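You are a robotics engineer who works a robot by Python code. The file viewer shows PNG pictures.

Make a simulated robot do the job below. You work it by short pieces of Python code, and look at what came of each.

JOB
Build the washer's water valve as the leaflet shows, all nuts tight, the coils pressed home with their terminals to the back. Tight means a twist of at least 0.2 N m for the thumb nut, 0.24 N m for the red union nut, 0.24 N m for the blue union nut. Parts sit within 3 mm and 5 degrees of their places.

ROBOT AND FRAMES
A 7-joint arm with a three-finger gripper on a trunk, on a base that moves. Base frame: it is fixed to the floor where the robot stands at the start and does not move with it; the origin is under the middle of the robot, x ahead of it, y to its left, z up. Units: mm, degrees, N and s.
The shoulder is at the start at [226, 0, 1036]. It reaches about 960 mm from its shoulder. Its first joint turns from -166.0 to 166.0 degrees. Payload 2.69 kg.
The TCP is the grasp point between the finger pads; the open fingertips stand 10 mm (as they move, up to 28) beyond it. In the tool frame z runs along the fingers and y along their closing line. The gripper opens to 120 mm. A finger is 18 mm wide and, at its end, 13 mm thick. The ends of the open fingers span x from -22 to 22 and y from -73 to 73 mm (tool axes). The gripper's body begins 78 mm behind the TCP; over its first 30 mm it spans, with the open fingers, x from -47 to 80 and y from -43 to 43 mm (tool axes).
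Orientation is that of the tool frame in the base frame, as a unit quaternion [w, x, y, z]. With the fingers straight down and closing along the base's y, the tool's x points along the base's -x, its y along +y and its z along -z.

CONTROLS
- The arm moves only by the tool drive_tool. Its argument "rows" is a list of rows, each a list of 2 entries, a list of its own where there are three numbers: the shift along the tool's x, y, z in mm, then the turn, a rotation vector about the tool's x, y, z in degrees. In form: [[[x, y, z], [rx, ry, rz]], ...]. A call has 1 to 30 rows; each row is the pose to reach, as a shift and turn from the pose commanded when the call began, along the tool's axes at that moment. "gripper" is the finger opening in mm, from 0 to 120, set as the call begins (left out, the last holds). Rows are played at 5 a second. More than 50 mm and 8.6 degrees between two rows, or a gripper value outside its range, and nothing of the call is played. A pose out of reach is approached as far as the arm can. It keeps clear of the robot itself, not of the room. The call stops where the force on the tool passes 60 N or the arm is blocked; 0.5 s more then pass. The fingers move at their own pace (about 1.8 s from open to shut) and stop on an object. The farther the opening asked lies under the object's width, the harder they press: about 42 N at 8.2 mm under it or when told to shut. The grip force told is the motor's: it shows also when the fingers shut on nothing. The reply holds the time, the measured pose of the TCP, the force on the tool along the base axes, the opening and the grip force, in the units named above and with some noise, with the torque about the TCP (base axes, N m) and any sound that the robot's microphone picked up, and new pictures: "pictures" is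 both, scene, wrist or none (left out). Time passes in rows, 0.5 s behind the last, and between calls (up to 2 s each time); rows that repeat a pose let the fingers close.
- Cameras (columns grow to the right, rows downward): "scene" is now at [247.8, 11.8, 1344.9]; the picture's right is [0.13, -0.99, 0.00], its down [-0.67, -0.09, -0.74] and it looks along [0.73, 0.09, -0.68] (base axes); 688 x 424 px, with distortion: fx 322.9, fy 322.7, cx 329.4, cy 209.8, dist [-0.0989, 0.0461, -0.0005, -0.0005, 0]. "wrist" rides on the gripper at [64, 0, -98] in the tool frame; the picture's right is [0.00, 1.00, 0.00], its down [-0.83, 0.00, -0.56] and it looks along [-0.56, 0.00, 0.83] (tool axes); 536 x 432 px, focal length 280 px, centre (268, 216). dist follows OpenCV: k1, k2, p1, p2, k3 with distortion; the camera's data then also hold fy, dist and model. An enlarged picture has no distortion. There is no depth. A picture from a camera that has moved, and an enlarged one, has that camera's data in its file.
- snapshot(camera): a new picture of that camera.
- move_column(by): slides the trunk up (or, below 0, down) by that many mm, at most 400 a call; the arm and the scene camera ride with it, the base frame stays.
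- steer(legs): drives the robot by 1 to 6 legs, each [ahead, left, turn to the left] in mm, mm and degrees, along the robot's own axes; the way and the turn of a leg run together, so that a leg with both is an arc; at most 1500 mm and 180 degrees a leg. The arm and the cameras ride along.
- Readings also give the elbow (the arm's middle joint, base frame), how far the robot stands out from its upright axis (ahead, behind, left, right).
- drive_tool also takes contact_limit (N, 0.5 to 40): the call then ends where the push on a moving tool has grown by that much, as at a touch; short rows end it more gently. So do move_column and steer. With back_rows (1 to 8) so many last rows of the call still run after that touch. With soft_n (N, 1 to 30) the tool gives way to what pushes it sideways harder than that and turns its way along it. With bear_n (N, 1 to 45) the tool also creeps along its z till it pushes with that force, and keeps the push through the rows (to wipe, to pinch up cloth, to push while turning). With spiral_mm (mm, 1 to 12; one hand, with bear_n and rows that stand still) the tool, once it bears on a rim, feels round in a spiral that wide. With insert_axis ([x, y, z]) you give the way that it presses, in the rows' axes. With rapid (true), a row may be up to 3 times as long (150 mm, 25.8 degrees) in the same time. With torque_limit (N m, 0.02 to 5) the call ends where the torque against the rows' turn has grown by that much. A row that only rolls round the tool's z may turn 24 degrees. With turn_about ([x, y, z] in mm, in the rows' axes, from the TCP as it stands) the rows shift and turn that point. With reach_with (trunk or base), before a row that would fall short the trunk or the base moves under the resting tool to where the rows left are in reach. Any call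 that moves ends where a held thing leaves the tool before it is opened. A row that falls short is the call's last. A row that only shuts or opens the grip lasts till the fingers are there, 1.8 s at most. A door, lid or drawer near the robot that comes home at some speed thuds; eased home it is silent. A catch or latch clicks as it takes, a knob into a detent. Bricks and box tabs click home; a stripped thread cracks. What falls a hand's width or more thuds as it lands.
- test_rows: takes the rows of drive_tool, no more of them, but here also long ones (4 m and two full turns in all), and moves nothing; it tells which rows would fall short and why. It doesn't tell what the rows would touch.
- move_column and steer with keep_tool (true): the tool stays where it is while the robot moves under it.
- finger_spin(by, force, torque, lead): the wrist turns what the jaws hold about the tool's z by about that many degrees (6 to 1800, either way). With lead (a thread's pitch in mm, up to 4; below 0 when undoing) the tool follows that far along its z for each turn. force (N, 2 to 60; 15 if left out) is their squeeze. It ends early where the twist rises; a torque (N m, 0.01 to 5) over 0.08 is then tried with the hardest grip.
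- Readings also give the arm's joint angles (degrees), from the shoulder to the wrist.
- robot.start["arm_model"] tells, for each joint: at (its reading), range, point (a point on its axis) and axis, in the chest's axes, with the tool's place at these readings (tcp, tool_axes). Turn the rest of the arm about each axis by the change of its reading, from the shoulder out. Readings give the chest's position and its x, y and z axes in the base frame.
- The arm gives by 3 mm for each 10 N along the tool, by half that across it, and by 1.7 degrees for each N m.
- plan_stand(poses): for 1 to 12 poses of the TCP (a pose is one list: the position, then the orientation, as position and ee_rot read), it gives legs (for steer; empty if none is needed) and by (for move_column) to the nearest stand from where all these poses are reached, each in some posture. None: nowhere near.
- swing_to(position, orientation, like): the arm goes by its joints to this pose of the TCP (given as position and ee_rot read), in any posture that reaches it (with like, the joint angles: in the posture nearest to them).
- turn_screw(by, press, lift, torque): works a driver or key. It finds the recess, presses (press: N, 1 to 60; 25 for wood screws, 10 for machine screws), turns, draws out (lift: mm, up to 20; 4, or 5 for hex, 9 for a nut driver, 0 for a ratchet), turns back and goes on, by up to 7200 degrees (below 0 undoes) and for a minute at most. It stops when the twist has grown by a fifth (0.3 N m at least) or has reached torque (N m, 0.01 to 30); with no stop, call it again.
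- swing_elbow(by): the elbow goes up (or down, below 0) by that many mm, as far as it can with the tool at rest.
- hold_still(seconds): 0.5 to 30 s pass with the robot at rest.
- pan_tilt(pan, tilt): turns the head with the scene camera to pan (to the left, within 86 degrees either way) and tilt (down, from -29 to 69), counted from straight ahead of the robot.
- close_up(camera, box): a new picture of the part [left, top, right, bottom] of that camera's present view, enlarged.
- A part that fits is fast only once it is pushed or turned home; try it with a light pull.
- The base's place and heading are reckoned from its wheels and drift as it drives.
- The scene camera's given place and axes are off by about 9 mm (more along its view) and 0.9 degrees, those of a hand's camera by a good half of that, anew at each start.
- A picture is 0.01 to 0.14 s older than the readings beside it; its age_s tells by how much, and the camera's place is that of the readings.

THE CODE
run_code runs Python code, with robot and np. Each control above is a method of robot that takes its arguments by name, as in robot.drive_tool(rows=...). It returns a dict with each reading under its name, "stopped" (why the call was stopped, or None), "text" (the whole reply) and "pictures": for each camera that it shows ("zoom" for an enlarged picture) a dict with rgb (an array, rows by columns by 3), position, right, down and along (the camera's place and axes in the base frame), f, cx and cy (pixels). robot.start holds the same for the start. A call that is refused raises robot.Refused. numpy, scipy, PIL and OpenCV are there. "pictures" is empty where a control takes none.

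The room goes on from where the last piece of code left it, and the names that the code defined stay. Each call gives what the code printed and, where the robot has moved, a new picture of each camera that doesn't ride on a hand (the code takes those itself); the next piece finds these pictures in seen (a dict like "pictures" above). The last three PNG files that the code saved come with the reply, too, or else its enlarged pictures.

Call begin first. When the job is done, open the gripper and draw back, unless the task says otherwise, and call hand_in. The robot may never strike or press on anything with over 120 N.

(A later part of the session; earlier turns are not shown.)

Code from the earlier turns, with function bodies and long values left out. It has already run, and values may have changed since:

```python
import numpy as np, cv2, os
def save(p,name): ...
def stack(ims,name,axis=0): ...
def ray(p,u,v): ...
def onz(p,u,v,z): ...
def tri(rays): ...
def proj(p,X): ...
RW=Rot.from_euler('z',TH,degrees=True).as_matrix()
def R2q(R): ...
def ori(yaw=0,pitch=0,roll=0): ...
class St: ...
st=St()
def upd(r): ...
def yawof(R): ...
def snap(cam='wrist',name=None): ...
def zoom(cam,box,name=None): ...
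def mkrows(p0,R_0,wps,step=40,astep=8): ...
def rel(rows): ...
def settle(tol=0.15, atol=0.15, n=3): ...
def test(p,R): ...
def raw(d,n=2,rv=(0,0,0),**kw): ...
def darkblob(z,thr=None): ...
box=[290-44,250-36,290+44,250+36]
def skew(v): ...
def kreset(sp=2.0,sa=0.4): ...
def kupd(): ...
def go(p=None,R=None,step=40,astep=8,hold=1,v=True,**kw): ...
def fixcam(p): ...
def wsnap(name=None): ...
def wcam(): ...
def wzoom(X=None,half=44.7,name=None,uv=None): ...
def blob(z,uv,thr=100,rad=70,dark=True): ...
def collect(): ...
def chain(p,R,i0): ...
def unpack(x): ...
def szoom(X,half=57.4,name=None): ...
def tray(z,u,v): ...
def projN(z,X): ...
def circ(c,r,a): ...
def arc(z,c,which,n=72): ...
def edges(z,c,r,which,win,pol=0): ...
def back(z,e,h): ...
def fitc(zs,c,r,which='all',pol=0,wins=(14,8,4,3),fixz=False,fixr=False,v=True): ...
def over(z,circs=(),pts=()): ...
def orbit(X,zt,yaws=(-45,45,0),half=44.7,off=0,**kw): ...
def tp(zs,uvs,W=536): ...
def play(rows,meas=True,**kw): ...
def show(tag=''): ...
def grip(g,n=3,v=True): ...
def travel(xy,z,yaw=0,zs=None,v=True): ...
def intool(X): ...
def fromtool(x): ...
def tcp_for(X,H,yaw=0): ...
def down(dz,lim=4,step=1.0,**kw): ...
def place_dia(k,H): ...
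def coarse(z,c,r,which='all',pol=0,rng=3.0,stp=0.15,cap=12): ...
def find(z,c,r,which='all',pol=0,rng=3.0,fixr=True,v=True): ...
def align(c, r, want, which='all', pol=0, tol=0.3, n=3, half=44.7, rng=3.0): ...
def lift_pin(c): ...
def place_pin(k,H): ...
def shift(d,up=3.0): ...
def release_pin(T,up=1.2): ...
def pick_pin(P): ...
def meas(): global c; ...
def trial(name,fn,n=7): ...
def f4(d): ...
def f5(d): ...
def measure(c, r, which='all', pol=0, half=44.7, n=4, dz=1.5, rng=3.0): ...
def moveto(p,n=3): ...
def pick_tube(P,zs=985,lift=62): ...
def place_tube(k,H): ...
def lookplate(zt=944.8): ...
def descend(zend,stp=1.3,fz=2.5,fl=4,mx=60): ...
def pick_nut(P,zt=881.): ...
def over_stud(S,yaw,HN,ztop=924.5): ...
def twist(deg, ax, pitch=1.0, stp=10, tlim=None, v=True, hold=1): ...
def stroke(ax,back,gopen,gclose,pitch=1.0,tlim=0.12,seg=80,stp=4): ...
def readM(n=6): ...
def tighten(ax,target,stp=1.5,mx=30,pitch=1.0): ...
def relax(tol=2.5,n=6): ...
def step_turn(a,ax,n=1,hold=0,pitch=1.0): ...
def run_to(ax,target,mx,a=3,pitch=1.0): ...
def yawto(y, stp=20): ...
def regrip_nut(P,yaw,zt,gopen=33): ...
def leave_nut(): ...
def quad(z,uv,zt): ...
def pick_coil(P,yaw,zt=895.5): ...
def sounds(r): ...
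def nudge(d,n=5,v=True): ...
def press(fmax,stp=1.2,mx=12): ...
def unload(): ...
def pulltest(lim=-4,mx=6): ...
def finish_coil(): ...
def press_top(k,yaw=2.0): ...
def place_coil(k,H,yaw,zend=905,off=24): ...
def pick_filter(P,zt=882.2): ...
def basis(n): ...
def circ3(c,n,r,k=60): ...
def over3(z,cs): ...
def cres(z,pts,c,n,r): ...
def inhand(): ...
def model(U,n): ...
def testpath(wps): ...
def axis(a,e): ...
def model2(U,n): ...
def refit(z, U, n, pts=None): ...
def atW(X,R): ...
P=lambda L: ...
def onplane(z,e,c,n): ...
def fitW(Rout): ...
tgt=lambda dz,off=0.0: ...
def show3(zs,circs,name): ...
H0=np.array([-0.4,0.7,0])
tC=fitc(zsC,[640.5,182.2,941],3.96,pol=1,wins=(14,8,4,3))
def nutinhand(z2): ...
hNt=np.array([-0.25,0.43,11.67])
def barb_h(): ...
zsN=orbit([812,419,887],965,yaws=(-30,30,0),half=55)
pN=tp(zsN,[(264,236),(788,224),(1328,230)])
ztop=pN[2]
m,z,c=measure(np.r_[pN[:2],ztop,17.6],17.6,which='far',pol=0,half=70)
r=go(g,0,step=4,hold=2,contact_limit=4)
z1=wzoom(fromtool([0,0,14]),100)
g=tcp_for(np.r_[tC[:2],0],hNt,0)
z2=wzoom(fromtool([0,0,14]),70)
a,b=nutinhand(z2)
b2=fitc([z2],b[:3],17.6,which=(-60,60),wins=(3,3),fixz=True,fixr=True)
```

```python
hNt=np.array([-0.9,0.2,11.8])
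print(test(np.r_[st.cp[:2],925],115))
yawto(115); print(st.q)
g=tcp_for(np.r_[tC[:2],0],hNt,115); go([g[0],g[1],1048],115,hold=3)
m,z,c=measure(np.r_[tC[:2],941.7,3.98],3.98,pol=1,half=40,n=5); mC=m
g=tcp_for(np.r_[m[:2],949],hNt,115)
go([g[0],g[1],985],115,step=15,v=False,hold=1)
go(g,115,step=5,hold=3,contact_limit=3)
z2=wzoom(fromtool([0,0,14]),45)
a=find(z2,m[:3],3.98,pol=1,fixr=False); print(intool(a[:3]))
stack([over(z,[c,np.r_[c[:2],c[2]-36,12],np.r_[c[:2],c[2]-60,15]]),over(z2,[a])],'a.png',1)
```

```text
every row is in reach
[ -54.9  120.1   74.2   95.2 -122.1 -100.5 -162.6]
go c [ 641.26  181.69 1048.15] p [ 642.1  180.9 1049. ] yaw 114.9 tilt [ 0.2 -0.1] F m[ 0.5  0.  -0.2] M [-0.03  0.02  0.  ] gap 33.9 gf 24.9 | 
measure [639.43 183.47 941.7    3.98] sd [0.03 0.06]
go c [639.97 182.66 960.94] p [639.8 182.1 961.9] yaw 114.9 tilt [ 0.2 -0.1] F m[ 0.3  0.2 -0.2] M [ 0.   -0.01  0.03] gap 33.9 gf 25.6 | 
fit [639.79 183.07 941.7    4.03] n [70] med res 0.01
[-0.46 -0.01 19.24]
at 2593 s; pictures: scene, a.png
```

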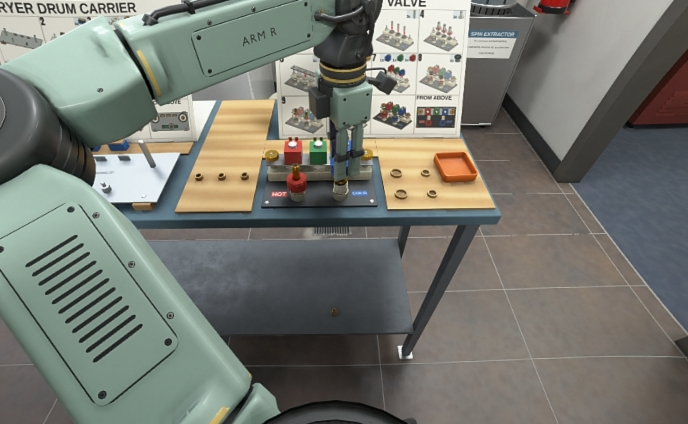

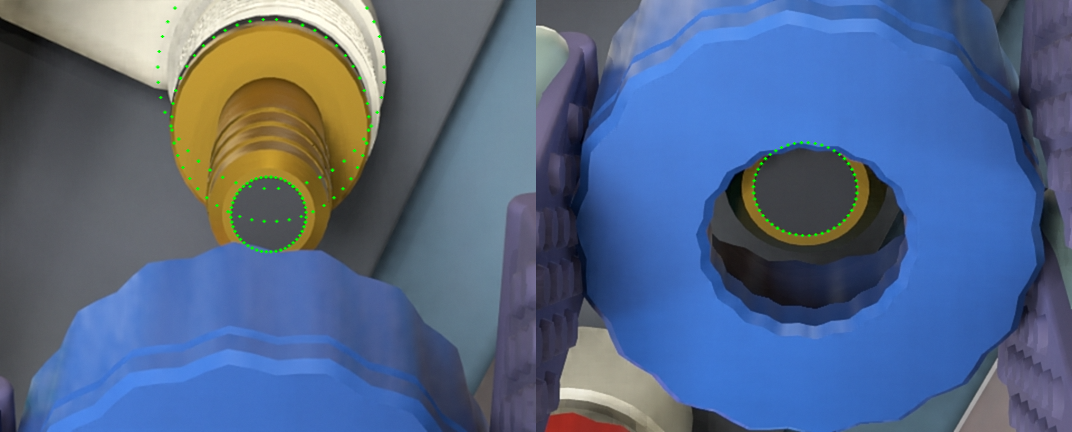

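```python
F=descend(953.0,stp=1.5,fz=1.5,fl=2)
z2=wzoom(fromtool([0,0,14]),45)
if F[2]<1.5 and np.linalg.norm(F[:2])<2: F=descend(922,stp=1.3,fz=2.0,fl=3)
z3=wzoom(fromtool([0,0,14]),70)
stack([z2['rgb'],z3['rgb']],'a.png',1)
```

```text
959.4:[-0.3  0.1 -0.3] 957.9:[ 0.2  0.2 -0.2] 956.4:[-0.2  0.1 -0. ] 954.9:[-0.3 -0.1 -0.1] 953.4:[-0.1  0.  -0.1] 951.9:[ 0.3 -0.3 -0.1] M [-0.01 -0.01  0.02]
950.6:[ 0.1 -0.  -0.2] 949.3:[ 0.2  0.  -0. ] 948.0:[-0.1 -0.1  0. ] 946.7:[-0.2  0.1 -0.5] 945.4:[-0.1  0.  -0.1] 944.1:[-0.2  0.   0.2] 942.8:[-0.1 -0.1 -0.2] 941.5:[-0.1  0.  -0.4] 940.2:[ 0.1 -0.1 -0.2] 938.9:[-0.2  0.1  0. ] 937.6:[-0.1 -0.1  0. ] 936.3:[ 0.1 -0.1 -0.3] 935.0:[0.1 0.1 2.1] M [-0.03  0.01  0.02]
at 2622 s; pictures: scene, a.png
```

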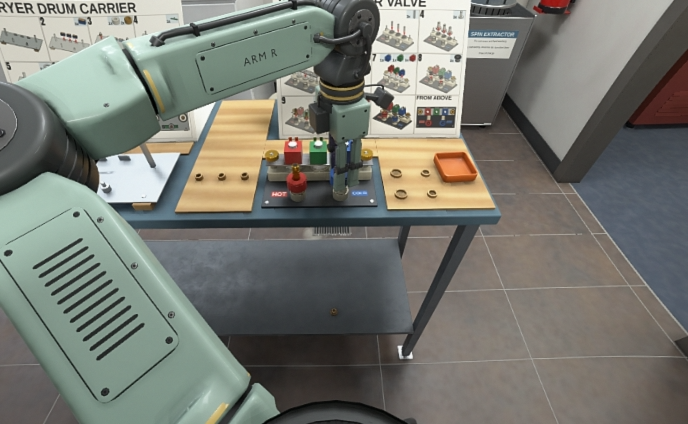

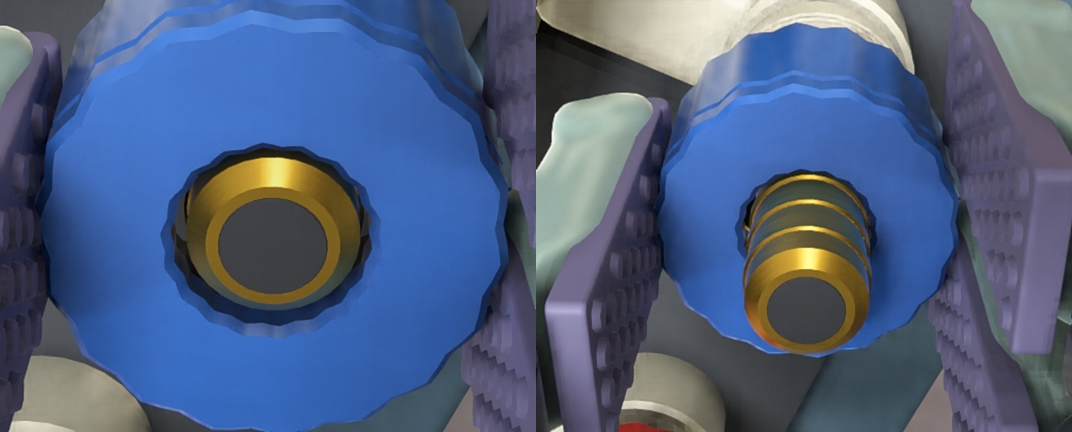

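```python
nudge([0,0,1.6]); nudge(st.cR[:,1]*0.9+st.cR[:,0]*0.5)
F=descend(922,stp=1.2,fz=2.0,fl=3)
z3=wzoom(fromtool([4,0,24]),70)
stack([z3['rgb']],'a.png',1)
```

```text
nudge c [639.97 182.66 936.64] p [640.4 182.8 937.4] Fm [-0.1 -0.4 -0.3] M [-0.01  0.03 -0.01] gap 33.9 
nudge c [639.37 181.82 936.64] p [639.1 180.8 935.8] Fm [-0.2  0.2  0.1] M [ 0.04 -0.04 -0.02] gap 33.9 
935.4:[ 0.2  0.  -0.5] 934.2:[ 0.  -0.3 -0.2] 933.0:[-0.1 -0.1 -0.2] 931.8:[ 1.1 -1.6 -0.4] 930.6:[ 1.7 -1.6  0.5] 929.4:[ 0.7 -0.6  2.8] M [-0.06  0.04  0.02]
at 2635 s; pictures: scene, a.png
```

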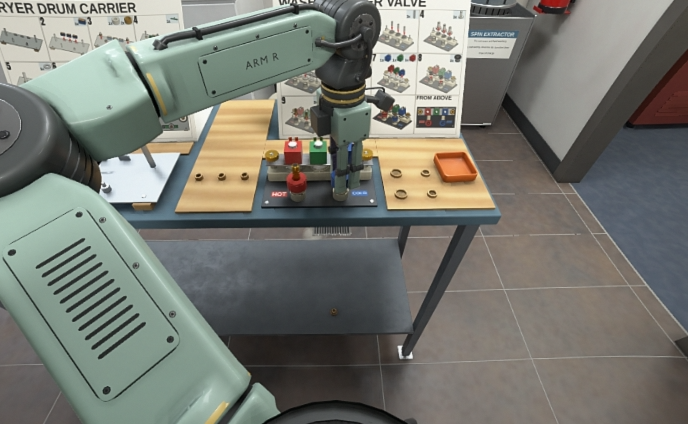

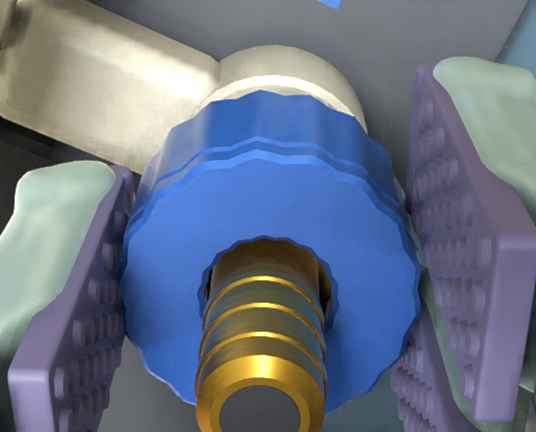

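```python
ax=np.array([-0.7,0.3])
for i in range(6):
    r=twist(22,ax,pitch=1.9,stp=4,tlim=0.15)
    if r['stopped'] or np.linalg.norm(st.Fm)>10: break
c0=st.cp.copy()
for i in range(4):
    F=nudge([0,0,0.9])
    if F[2]<-3: break
z3=wzoom(fromtool([0,0,14]),120); save(z3,'a.png')
moveto(c0+[0,0,0.8]); print(readM(2))
```

```text
twist yaw 93.0 (read 93.2) c [639.13 181.65 929.33] p [640.3 180.6 930.9] Fm [ 0.2 -0.6  5.1] Mend [-0.02  0.02  0.08] M [-0.03  0.03  0.01] gap 34.1 gf 25.4 q7 -146.2 []
twist yaw 71.0 (read 71.2) c [638.85 181.57 929.21] p [639.  182.  931.6] Fm [ 1.  -1.7  4.7] Mend [-0.03  0.01  0.04] M [0.   0.02 0.03] gap 34.1 gf 24.5 q7 -125.1 []
twist yaw 49.0 (read 49.0) c [638.57 181.61 929.09] p [638.7 182.1 931.4] Fm [ 0.9 -0.7  2.9] Mend [0.   0.   0.03] M [0.05 0.02 0.03] gap 34.1 gf 25.2 q7 -103.8 []
twist yaw 27.0 (read 27.3) c [638.31 181.75 928.98] p [639.4 181.7 931.6] Fm [ 0.7 -0.2  3. ] Mend [-0.03 -0.02  0.  ] M [-0.02 -0.02  0.03] gap 34.1 gf 24.4 q7 -82.5 []
twist yaw 5.0 (read 5.1) c [638.13 181.97 928.86] p [639.2 182.1 931.4] Fm [ 0.3 -0.1  2.8] Mend [-0.02  0.02  0.05] M [-0.    0.03  0.01] gap 34.1 gf 25.5 q7 -60.1 []
twist yaw -17.0 (read -16.8) c [638.04 182.25 928.75] p [636.8 182.  929.9] Fm [3.1 0.1 3.5] Mend [0.02 0.04 0.03] M [-0.01  0.03  0.01] gap 34.1 gf 25.2 q7 -38.9 []
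nudge c [638.04 182.25 929.65] p [636.8 182.  929.8] Fm [ 3.3 -0.4  1. ] M [-0.11  0.01  0.05] gap 34.1 
nudge c [638.04 182.25 930.55] p [636.8 182.1 929.8] Fm [ 3.  -0.4  0.8] M [-0.1  -0.04  0.01] gap 34.1 
nudge c [638.04 182.25 931.45] p [636.7 182.1 929.8] Fm [ 3.1 -0.6 -1.2] M [-0.06 -0.03  0.03] gap 34.1 
nudge c [638.04 182.25 932.35] p [636.7 182.1 929.8] Fm [ 3.3 -0.8 -3.6] M [-0.07 -0.11  0.03] gap 34.1 
(array([-0.05, -0.05,  0.01]), array([ 3.04, -0.46,  1.19]))
at 2659 s; pictures: scene, a.png
```

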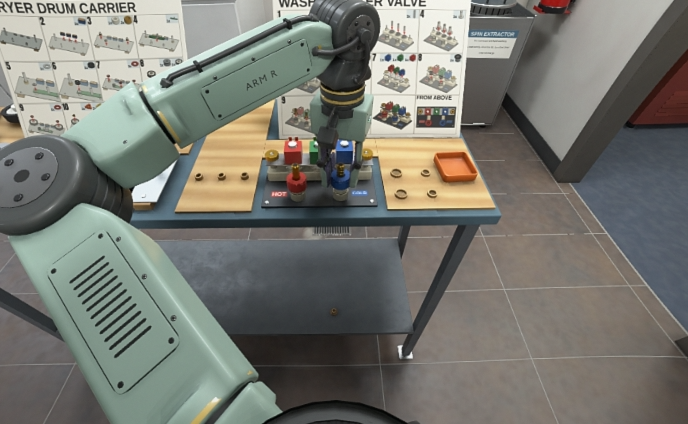

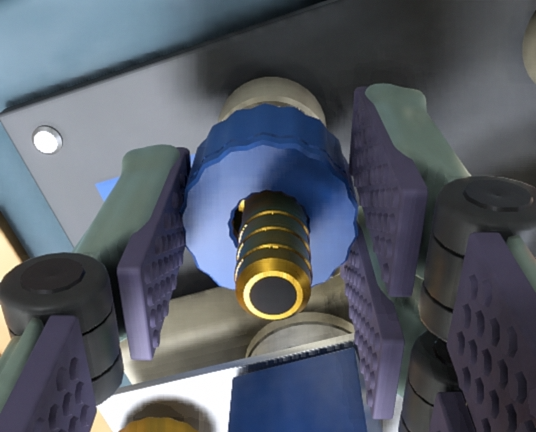

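```python
moveto(st.cp+[0.6,0,0]); ax=np.array([-0.35,0.4])
ims=[]
for k in range(9):
    done=stroke(ax,130,42,28.5,pitch=1.9,tlim=0.13,seg=65,stp=4)
    ims.append(barb_h()['rgb'])
    if done: break
stack([ims[0]]+ims[-2:],'a.png',1); print(done,k)
```

```text
twist yaw 48.0 (read 47.8) c [639.16 182.   929.2 ] p [640.4 181.1 928.6] Fm [ 3.2 -1.2 -0.1] Mend [ 0.01 -0.04  0.02] M [ 0.05 -0.    0.  ] gap 33.9 gf 23.6 q7 -102.3 []
twist yaw -17.0 (read -17.0) c [638.64 182.25 928.86] p [640.9 182.1 930.1] Fm [ 2.5 -0.8 -0. ] Mend [ 0.   -0.04  0.04] M [ 0.1  -0.06  0.  ] gap 33.9 gf 24.0 q7 -38.5 []
twist yaw 48.0 (read 48.0) c [639.16 182.   928.52] p [640.3 181.9 929.8] Fm [ 3.2 -0.8 -0.2] Mend [-0.    0.06  0.  ] M [0.04 0.03 0.01] gap 33.8 gf 23.5 q7 -102.5 []
twist yaw -17.0 (read -16.7) c [638.64 182.25 928.17] p [640.  181.1 929.6] Fm [ 3.7 -2.2  0.2] Mend [0.04 0.01 0.04] M [0.01 0.01 0.04] gap 33.8 gf 24.0 q7 -38.7 []
twist yaw 48.0 (read 48.0) c [639.16 182.   927.83] p [640.1 182.3 927.7] Fm [-0.2  0.4  0. ] Mend [0.   0.02 0.01] M [ 0.01 -0.    0.03] gap 34.0 gf 23.7 q7 -102.2 []
twist yaw -17.0 (read -16.7) c [638.64 182.25 927.49] p [639.6 182.5 929.1] Fm [0.6 0.1 0.2] Mend [ 0.02 -0.02  0.01] M [-0.01 -0.   -0.01] gap 34.0 gf 23.6 q7 -38.6 []
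twist yaw 48.0 (read 48.2) c [639.16 182.   927.15] p [640.9 181.1 928. ] Fm [-0.2 -0.1  0.2] Mend [0.02 0.01 0.01] M [ 0.01 -0.04  0.01] gap 34.0 gf 23.2 q7 -103.4 []
twist yaw -17.0 (read -16.8) c [638.64 182.25 926.8 ] p [640.2 181.4 927.6] Fm [-0.1 -0.   0.3] Mend [0.02 0.01 0.04] M [-0.02  0.    0.02] gap 34.0 gf 23.9 q7 -38.5 []
twist yaw 48.0 (read 47.9) c [639.16 182.   926.46] p [639.9 181.1 926.9] Fm [0.2 0.  0.2] Mend [-0.06 -0.03  0.04] M [ 0.07  0.08 -0.01] gap 33.9 gf 22.9 q7 -103.1 []
twist yaw -17.0 (read -17.0) c [638.64 182.25 926.12] p [639.3 181.2 927. ] Fm [-0.2  0.1  0.3] Mend [ 0.03 -0.02  0.01] M [-0.02  0.02 -0.04] gap 33.9 gf 23.7 q7 -37.8 []
twist yaw 48.0 (read 47.9) c [639.16 182.   925.77] p [639.8 180.7 927.5] Fm [-0.7 -0.3 -0.1] Mend [-0.09 -0.02 -0.01] M [-0.02 -0.03 -0.03] gap 33.7 gf 24.6 q7 -102.7 []
twist yaw -17.0 (read -17.0) c [638.64 182.25 925.43] p [639.7 181.8 925.8] Fm [ 0.2 -0.1 -0. ] Mend [ 0.01 -0.03  0.02] M [-0.05  0.02  0.01] gap 33.7 gf 23.8 q7 -38.4 []
twist yaw 48.0 (read 48.2) c [639.16 182.   925.09] p [640.5 181.6 925.9] Fm [ 0.  -0.2 -0.6] Mend [-0.05  0.    0.02] M [ 0.04 -0.03 -0.04] gap 34.1 gf 23.8 q7 -102.7 []
twist yaw -17.0 (read -16.8) c [638.64 182.25 924.74] p [639.9 182.2 924.1] Fm [-0.2  0.2 -0.2] Mend [0.   0.02 0.05] M [0.02 0.03 0.03] gap 34.1 gf 23.2 q7 -38.6 []
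  stopped: stopped in row 10: the torque grew by the amount asked; the commanded pose is now the measured one
twist yaw 79.3 (read 79.3) c [640.43 180.81 926.7 ] p [640.4 180.8 926.7] Fm [ 0.2 -0.2  0.2] Mend [-0.02 -0.08 -0.02] M [-0.01  0.01 -0.03] gap 34.0 gf 23.6 q7 -132.4 []
True 7
at 2780 s; pictures: scene, a.png
```

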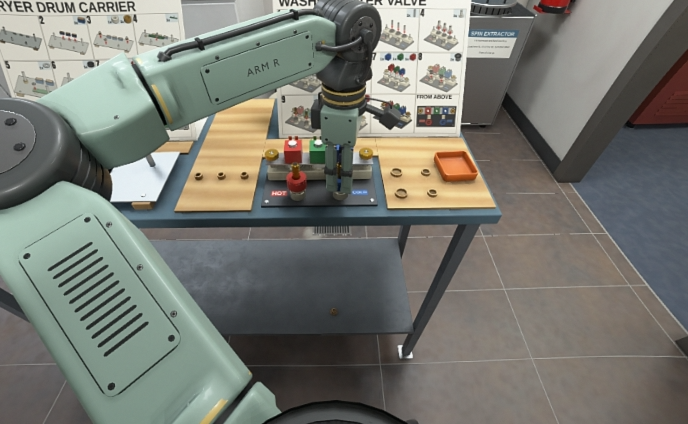

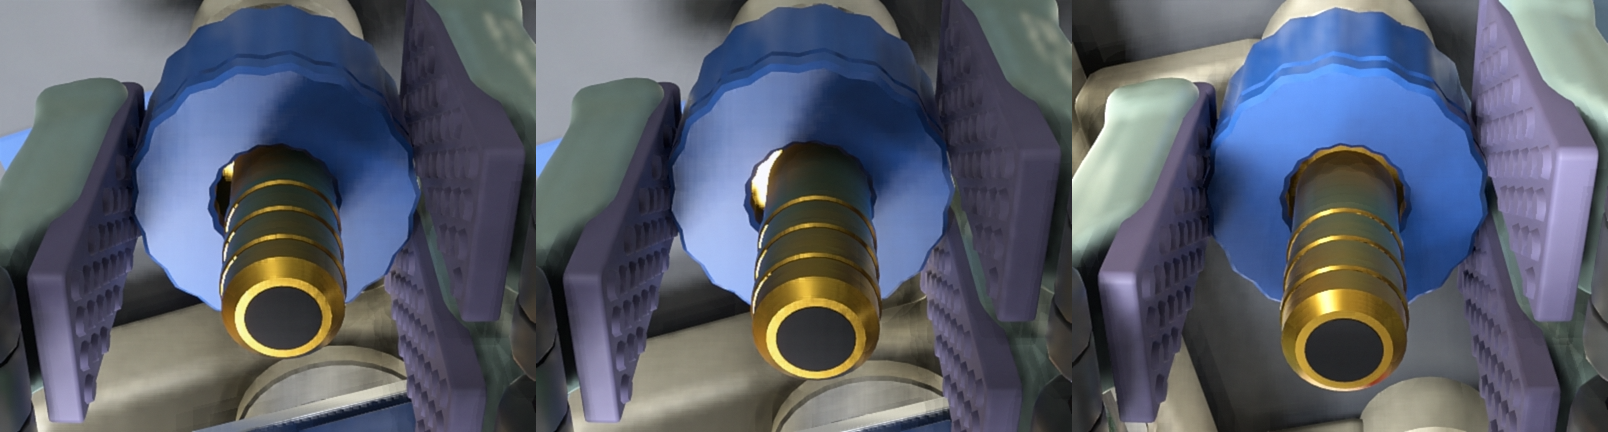

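```python
grip(42,v=False); twist(-25,ax,pitch=0,stp=20,v=False)
grip(24.5); relax(); print(readM(3))
M=run_to(ax,0.35,90,a=2,pitch=1.8); print(M,st.gf)
z=barb_h(); save(z,'a.png')
```

```text
grip c [640.57 180.99 926.7 ] p [640.9 180.6 926.7] yaw 104.6 tilt [0.1 0.1] F m[2.8 0.  0.2] M [ 0.02 -0.09  0.05] gap 34.3 gf 37.1 | 
relax [2.5 0.4 0.2] -> [640.95 181.04 926.74] [640.9 180.6 926.7] [134.9, 156.0, 1006.3]
(array([ 0.03, -0.07,  0.02]), array([ 0.18, -0.06,  0.09]))
[0.15 0.18 0.17 0.22 0.26 0.2  0.2  0.18 0.17 0.21 0.26 0.21 0.25 0.29 0.27 0.29 0.29 0.29 0.35 0.33 0.32 0.27 0.38 0.37 0.42] yaw 54.3 F [-3.  -0.5 -0.8]
0.36 36.4
at 2801 s; pictures: scene, a.png
```

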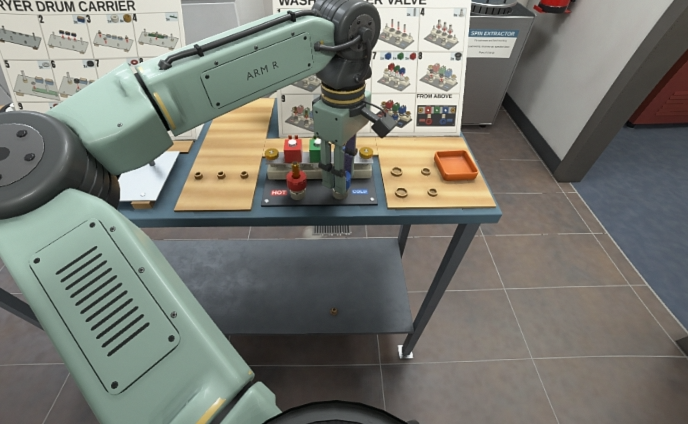

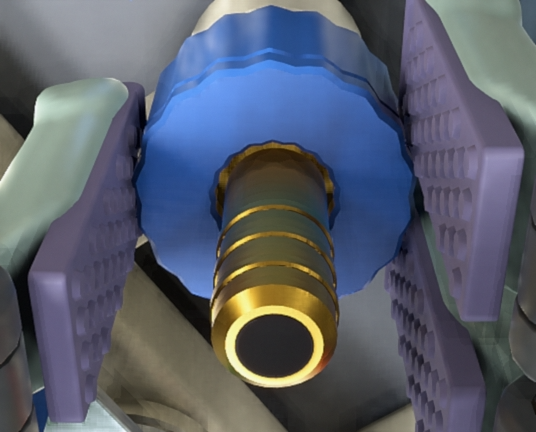

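```python
grip(44,v=False); go(st.cp+[0,0,25],None,step=5,v=False); go([st.cp[0],st.cp[1],1020],None,step=15,v=False); yawto(0)
grip(110,v=False)
go([690,222,1040],0,step=20,hold=3)
w=wzoom([680,222,915],125,'a.png')
go([660,60,1060],0,step=25,hold=2,v=False); go([620,-120,1080],0,step=25,hold=2); print(st.q)
st.S=snap('scene'); s=szoom([670,222,910],65,'b.png')
q=zoom('scene',[368,88,468,140],'c.png')
```

```text
go c [ 689.9   221.83 1040.16] p [ 689.5  221.5 1040.6] yaw -0.3 tilt [ 0.  -0.1] F m[ 0.2  0.2 -0.2] M [ 0.   -0.01  0.01] gap 110.4 gf 0.0 | 
go c [ 619.95 -119.94 1079.71] p [ 619.9 -119.5 1079.4] yaw 0.1 tilt [0.2 0.2] F m[-0.  -0.3  0.5] M [-0.03  0.01 -0.03] gap 110.4 gf 0.1 | 
[  -6.7  119.    78.2   72.5 -115.2 -108.6  -73.2]
at 2814 s; pictures: scene, a.png, b.png, c.png
```

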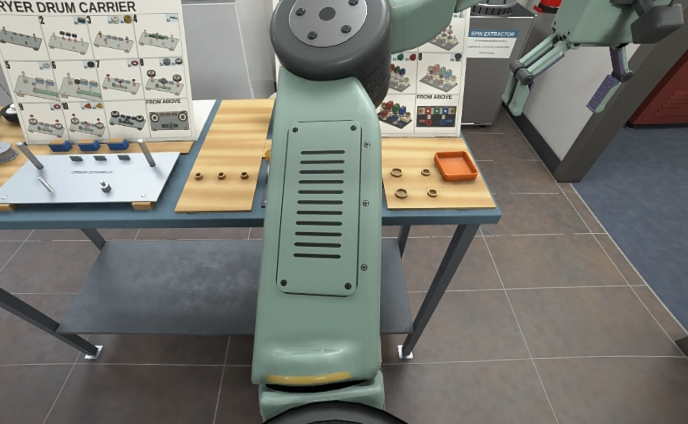

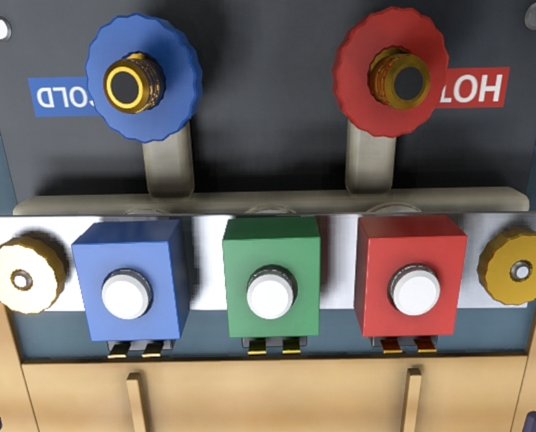

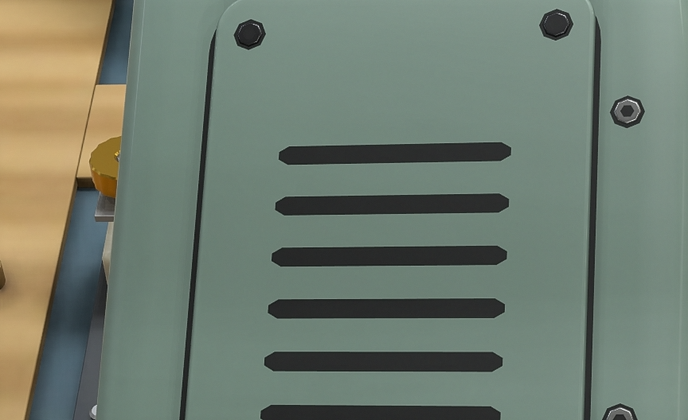

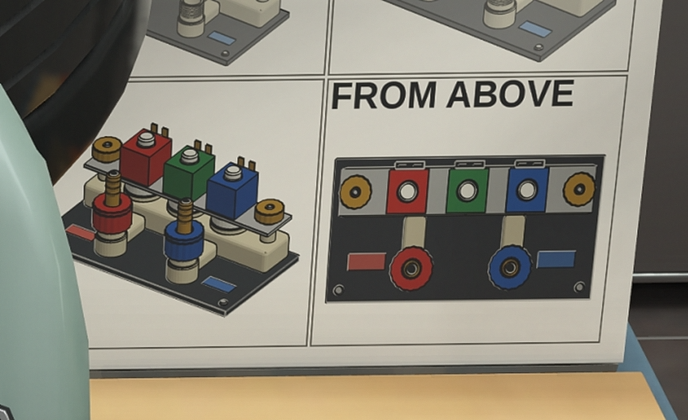

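```python
print(test([560,380,1080],0))
go([580,100,1085],0,step=30,hold=0,v=False); go([560,380,1080],0,step=30,hold=3); print(st.q)
st.S=snap('scene'); s=szoom([670,222,910],65,'a.png')
s2=szoom([695,262,920],30); s3=szoom([697,182,920],30); stack([s2['rgb'],s3['rgb']],'b.png',1)
q=zoom('scene',[272,0,472,142],'c.png')
```

```text
every row is in reach
go c [ 560.31  380.23 1080.15] p [ 561.   381.  1080.4] yaw 0.2 tilt [0.2 0.2] F m[-0.4  0.7  0.4] M [ 0.03  0.   -0.02] gap 110.4 gf 0.1 | 
[ -81.1  112.7   61.3   97.5 -118.4 -112.7  -28.3]
at 2819 s; pictures: scene, a.png, b.png, c.png
```

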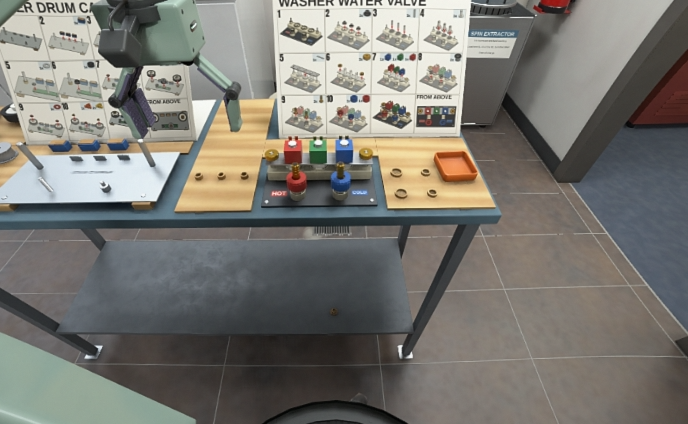

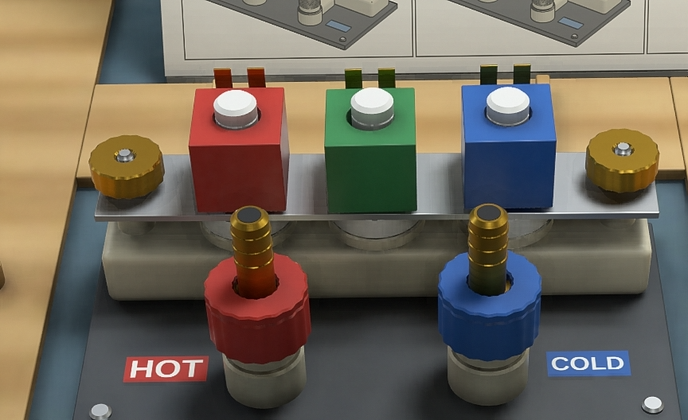

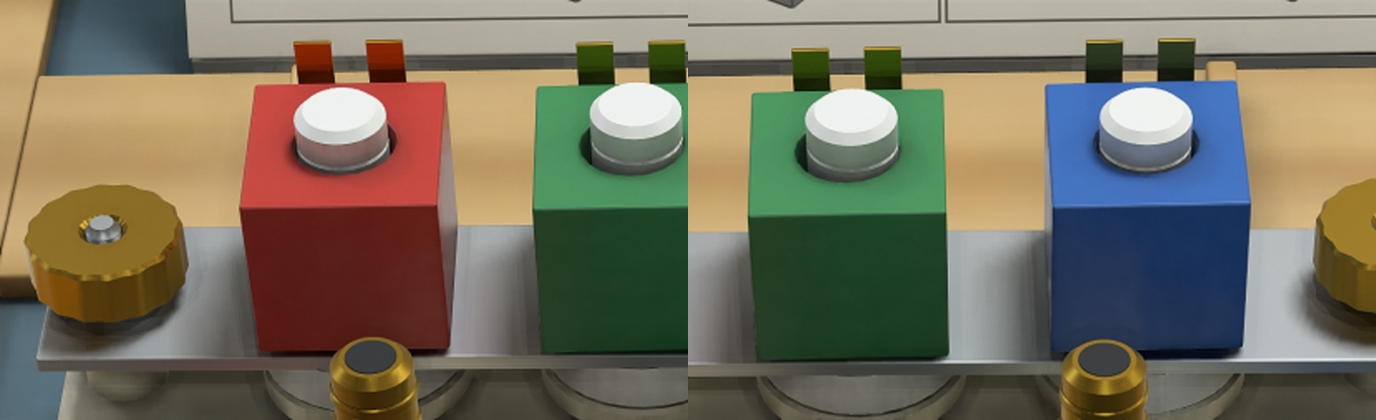

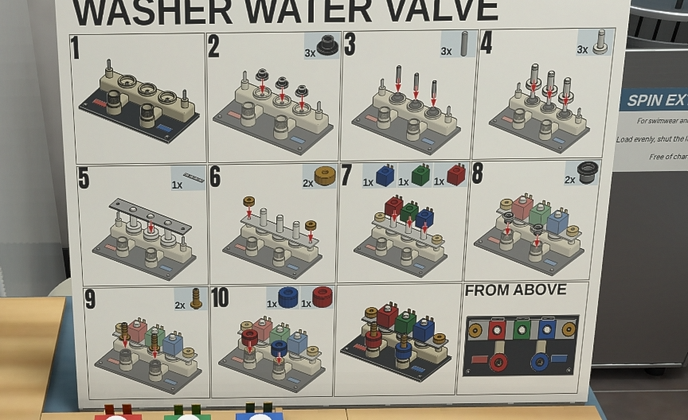

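```python
grip(110,v=False)
CO={'r':[694,262.5],'g':[695,222.5],'b':[696,182.5]}
go([640,262,1040],0,step=25,v=False,hold=2)
V=[]
for xy in ([640,300],[640,145],[700,300],[700,145]):
    go([xy[0],xy[1],1040],0,step=25,v=False,hold=3); V.append([wzoom([CO[k][0],CO[k][1],936],42) for k in 'rgb'])
stack([np.concatenate([z['rgb'] for z in V[0]],1),np.concatenate([z['rgb'] for z in V[1]],1)],'a.png',0)
stack([np.concatenate([z['rgb'] for z in V[2]],1),np.concatenate([z['rgb'] for z in V[3]],1)],'b.png',0)
```

```text
at 2829 s; pictures: scene, a.png, b.png
```

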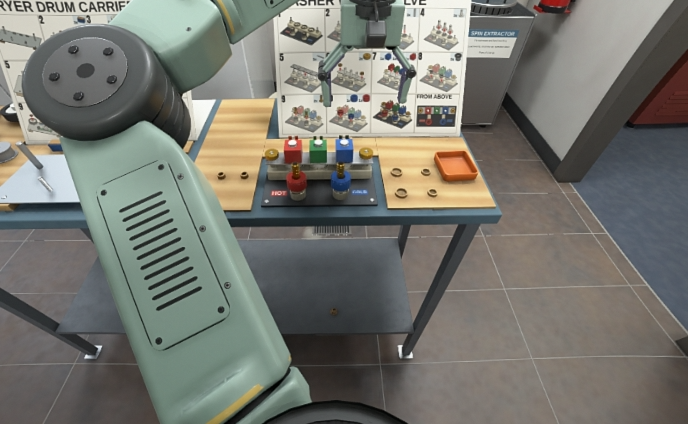

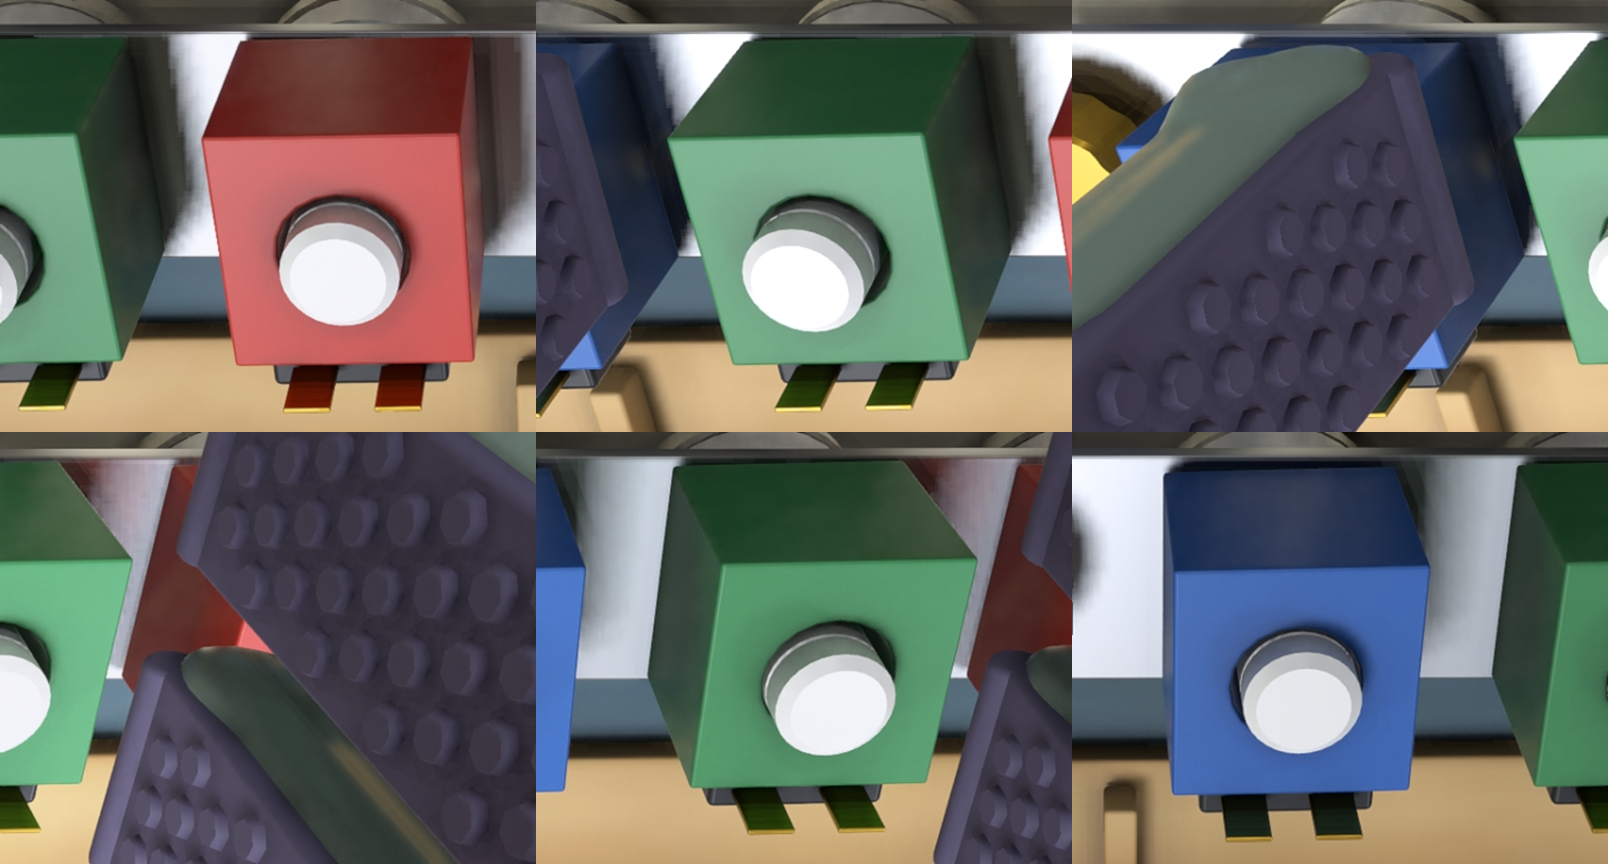

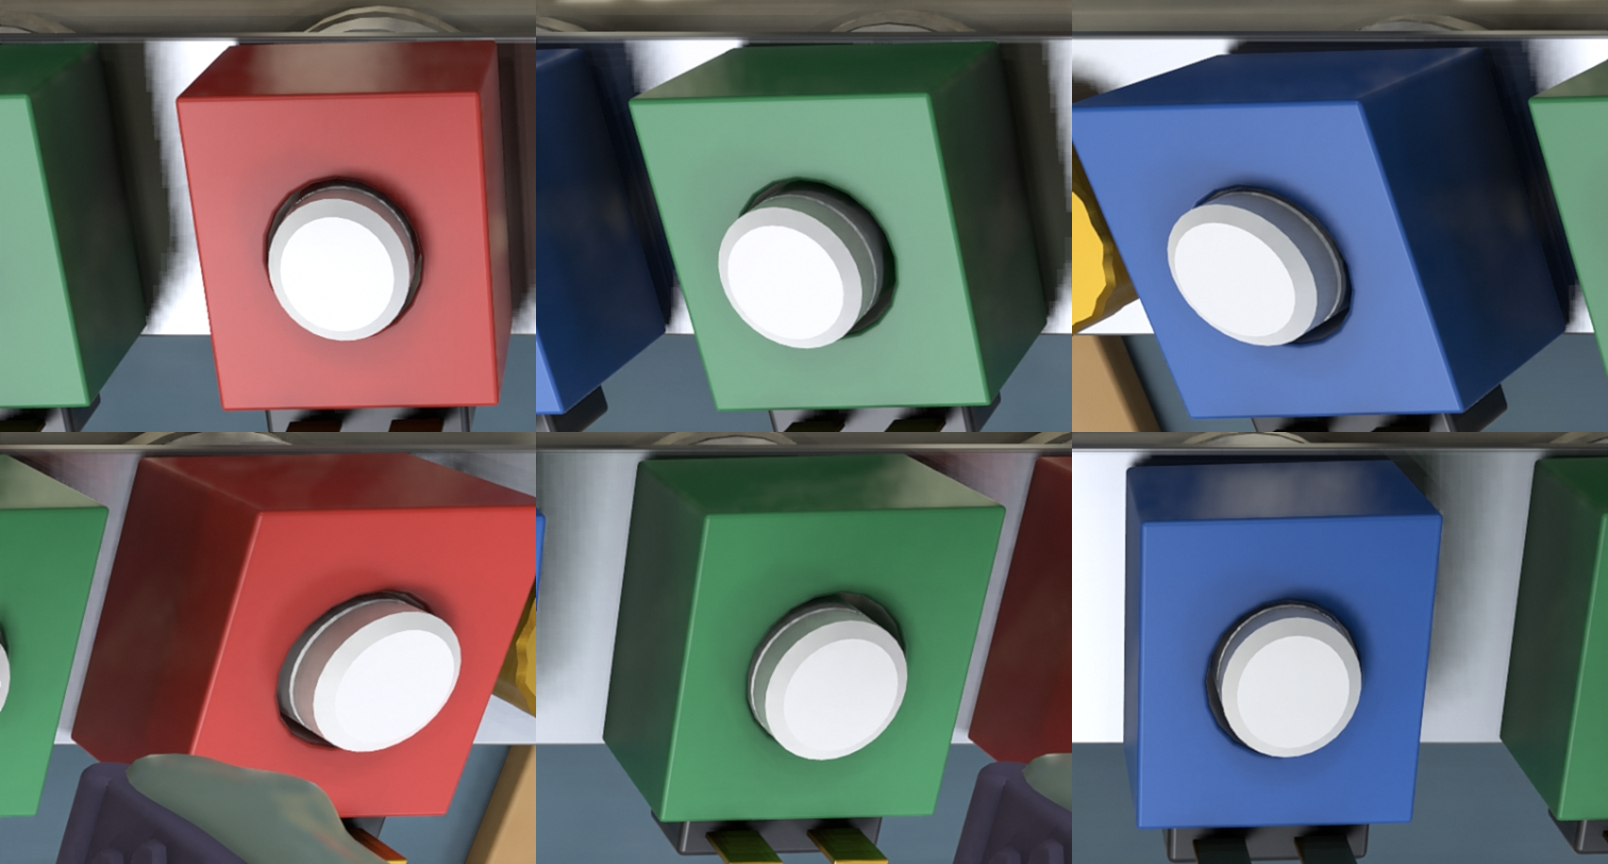

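```python
def T(k,a,b):
    i='rgb'.index(k); x,e=tri([ray(V[2][i],a[0]-536*i,a[1]),ray(V[3][i],b[0]-536*i,b[1]-432)]); return x
pts={'r':dict(f1=((178,99),(260,513)),b2=((498,403),(445,814)),top=((338,274),(393,684))),
     'g':dict(f1=((631,100),(706,515)),f2=((929,95),(1004,508)),b1=((718,409),(663,820)),b2=((988,404),(933,814)),top=((785,283),(840,693))),
     'b':dict(f2=((1359,102),(1441,514)),b1=((1192,417),(1139,827)),b2=((1461,412),(1411,821)),top=((1235,273),(1291,691)))}
for k in pts:
    print(k,{n:T(k,*v).round(1).tolist() for n,v in pts[k].items()})
# heading of each coil's back edge against the plate's back edge (same picture)
for k,(a,b) in dict(r=((222,409),(498,403)),g=((718,409),(988,404)),b=((1192,417),(1461,412))).items():
    i='rgb'.index(k); z=V[2][i]; A=onz(z,a[0]-536*i,a[1],938); B=onz(z,b[0]-536*i,b[1],938); print(k,np.degrees(np.arctan2(A[0]-B[0],B[1]-A[1])).round(1))
A=onz(V[2][0],140,335.5,909); B=onz(V[2][0],530,335.5,909); print('plate',np.degrees(np.arctan2(A[0]-B[0],B[1]-A[1])).round(1))
```

```text
r {'f1': [680.4, 254.9, 939.4], 'b2': [712.3, 287.6, 939.5], 'top': [696.0, 271.4, 946.2]}
g {'f1': [681.8, 208.0, 938.7], 'f2': [680.6, 239.2, 938.6], 'b1': [714.8, 209.7, 939.5], 'b2': [713.5, 240.6, 939.4], 'top': [697.9, 223.4, 946.9]}
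b {'f2': [682.1, 190.7, 940.0], 'b1': [716.6, 161.1, 940.3], 'b2': [715.2, 192.3, 940.6], 'top': [698.5, 175.9, 946.6]}
r 2.5
g 2.3
b 2.3
plate 1.2
at 2829 s; pictures: none, as the robot has not moved
```

```python
CO={'r':[696.3,271.3,939.4],'g':[697.7,224.4,939.1],'b':[699.3,176.0,940.3]}
grip(19,v=False)
def overcoil(k):
    c=np.array(CO[k]); go([c[0]-5,c[1],1005],2.3,step=20,v=False,hold=2)
    z=wzoom(c+[0,0,7],40); a=find(z,c+[0,0,7.0],5.0,pol=-1,fixr=False,rng=3); return z,a
z,a=overcoil('b')
c=np.array(CO['b'])
go([c[0]-5,a[1]-0.3,976],2.3,step=6,hold=2,contact_limit=3)
z1=wzoom(c,70); st.S=snap('scene'); s=szoom(c,30)
stack([over(z,[a]),z1['rgb'],s['rgb']],'a.png',1)
```

```text
fit [700.82 174.11 947.3    5.35] n [26] med res 0.10
go c [694.26 173.67 976.05] p [694.  172.7 976.4] yaw 2.3 tilt [-0.   0.2] F m[-0.1 -0.2 -0.4] M [-0.02 -0.02  0.01] gap 18.5 gf 0.1 |
at 2835 s; pictures: scene, a.png
```

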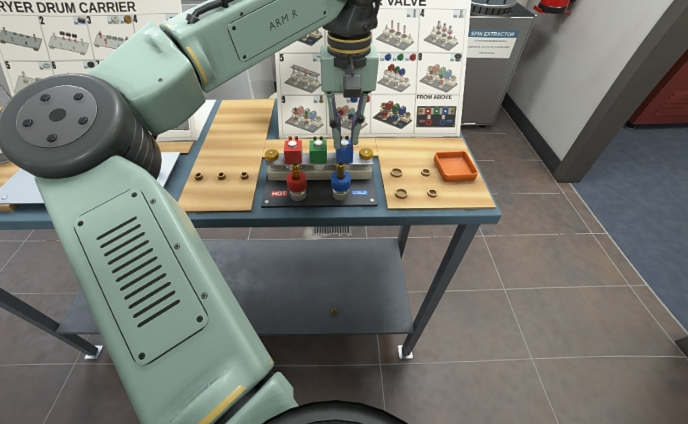

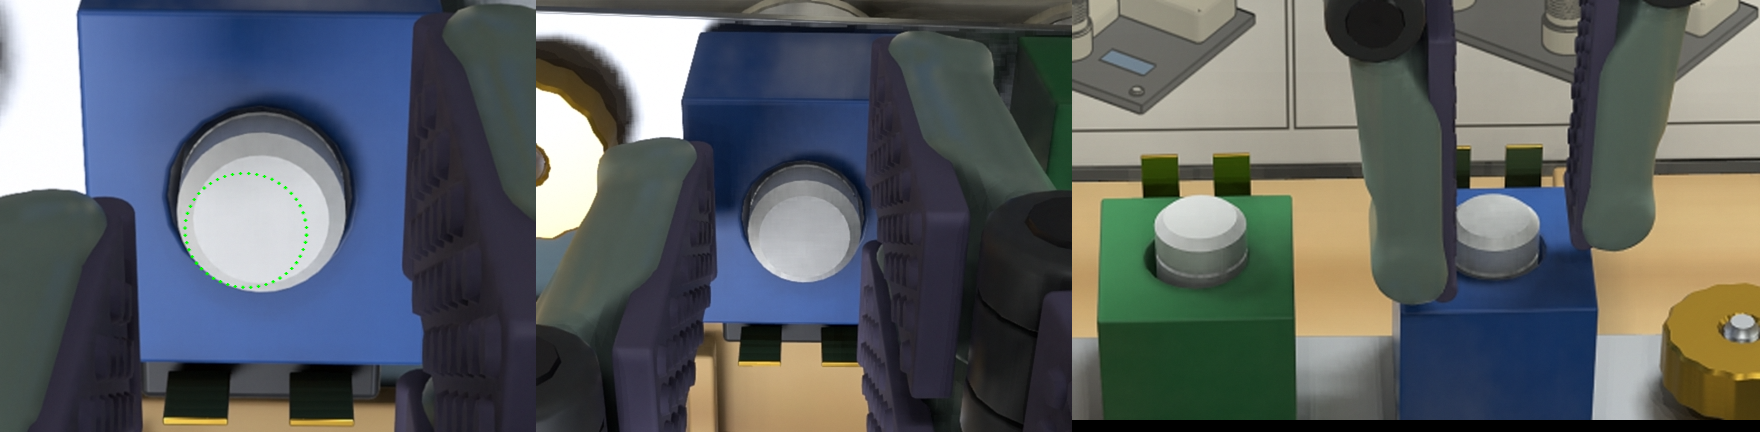

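```python
def coilpic(k):
    st.S=snap('scene'); return zoom('scene',box[k])['rgb']
st.S=snap('scene'); box={}
for k in 'rb':
    u,v=proj(st.S,np.array(CO[k])+[-8,0,-8]); box[k]=[u-28,v-17.1,u+28,v+17.1]
moveto(st.cp+[0,1.7,0]); z1=wzoom(c,70)
i0=coilpic('b')
F=descend(960,stp=1.3,fz=2,fl=2.5)
if np.linalg.norm(F[:2])<2.5: F=press(14,stp=1.2,mx=8)
i1=coilpic('b'); z2=wzoom(c,70)
go(st.cp+[0,0,8],None,step=2,v=False); print(sounds(st.r)); go([st.cp[0],st.cp[1],976],None,step=4,hold=2)
i2=coilpic('b')
stack([i0,i1],'a.png',1); stack([i0,i2],'b.png',1); stack([z1['rgb'],z2['rgb'],wzoom(c,70)['rgb']],'c.png',1)
```

```text
974.7:[-0.  -0.   0.1] 973.4:[ 0.1 -0.   0.1] 972.1:[ 0.1 -0.  -0. ] 970.8:[-0.3  0.2 -0.4] 969.5:[0.1 0.1 0. ] 968.2:[ 0.3 -0.  -0.2] 966.9:[-0.1 -0.2 -0.2] 965.6:[0.3 0.2 1.3] 964.3:[0.4 0.1 2.6] M [-0.03 -0.01 -0.02]
nudge c [694.26 175.37 963.15] p [693.6 175.9 965.6] Fm [1.7 0.1 6.6] M [ 0.01  0.01 -0.02] gap 18.4 
nudge c [694.26 175.37 961.95] p [693.6 175.9 965.6] Fm [1.9 0.4 8.8] M [-0.01 -0.    0.  ] gap 18.4 
nudge c [694.26 175.37 960.75] p [693.6 175.9 965.6] Fm [ 2.   0.3 10.4] M [0.03 0.01 0.01] gap 18.4 
nudge c [694.26 175.37 959.55] p [693.5 175.9 965.6] Fm [ 2.6  0.6 15.1] M [ 0.03  0.09 -0.06] gap 18.4 
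[]
go c [694.35 175.4  976.13] p [695.  175.5 977. ] yaw 2.2 tilt [0.1 0.1] F m[ 0.3 -0.2 -0.1] M [ 0.01  0.   -0.03] gap 18.4 gf 0.1 |
at 2857 s; pictures: scene, a.png, b.png, c.png
```

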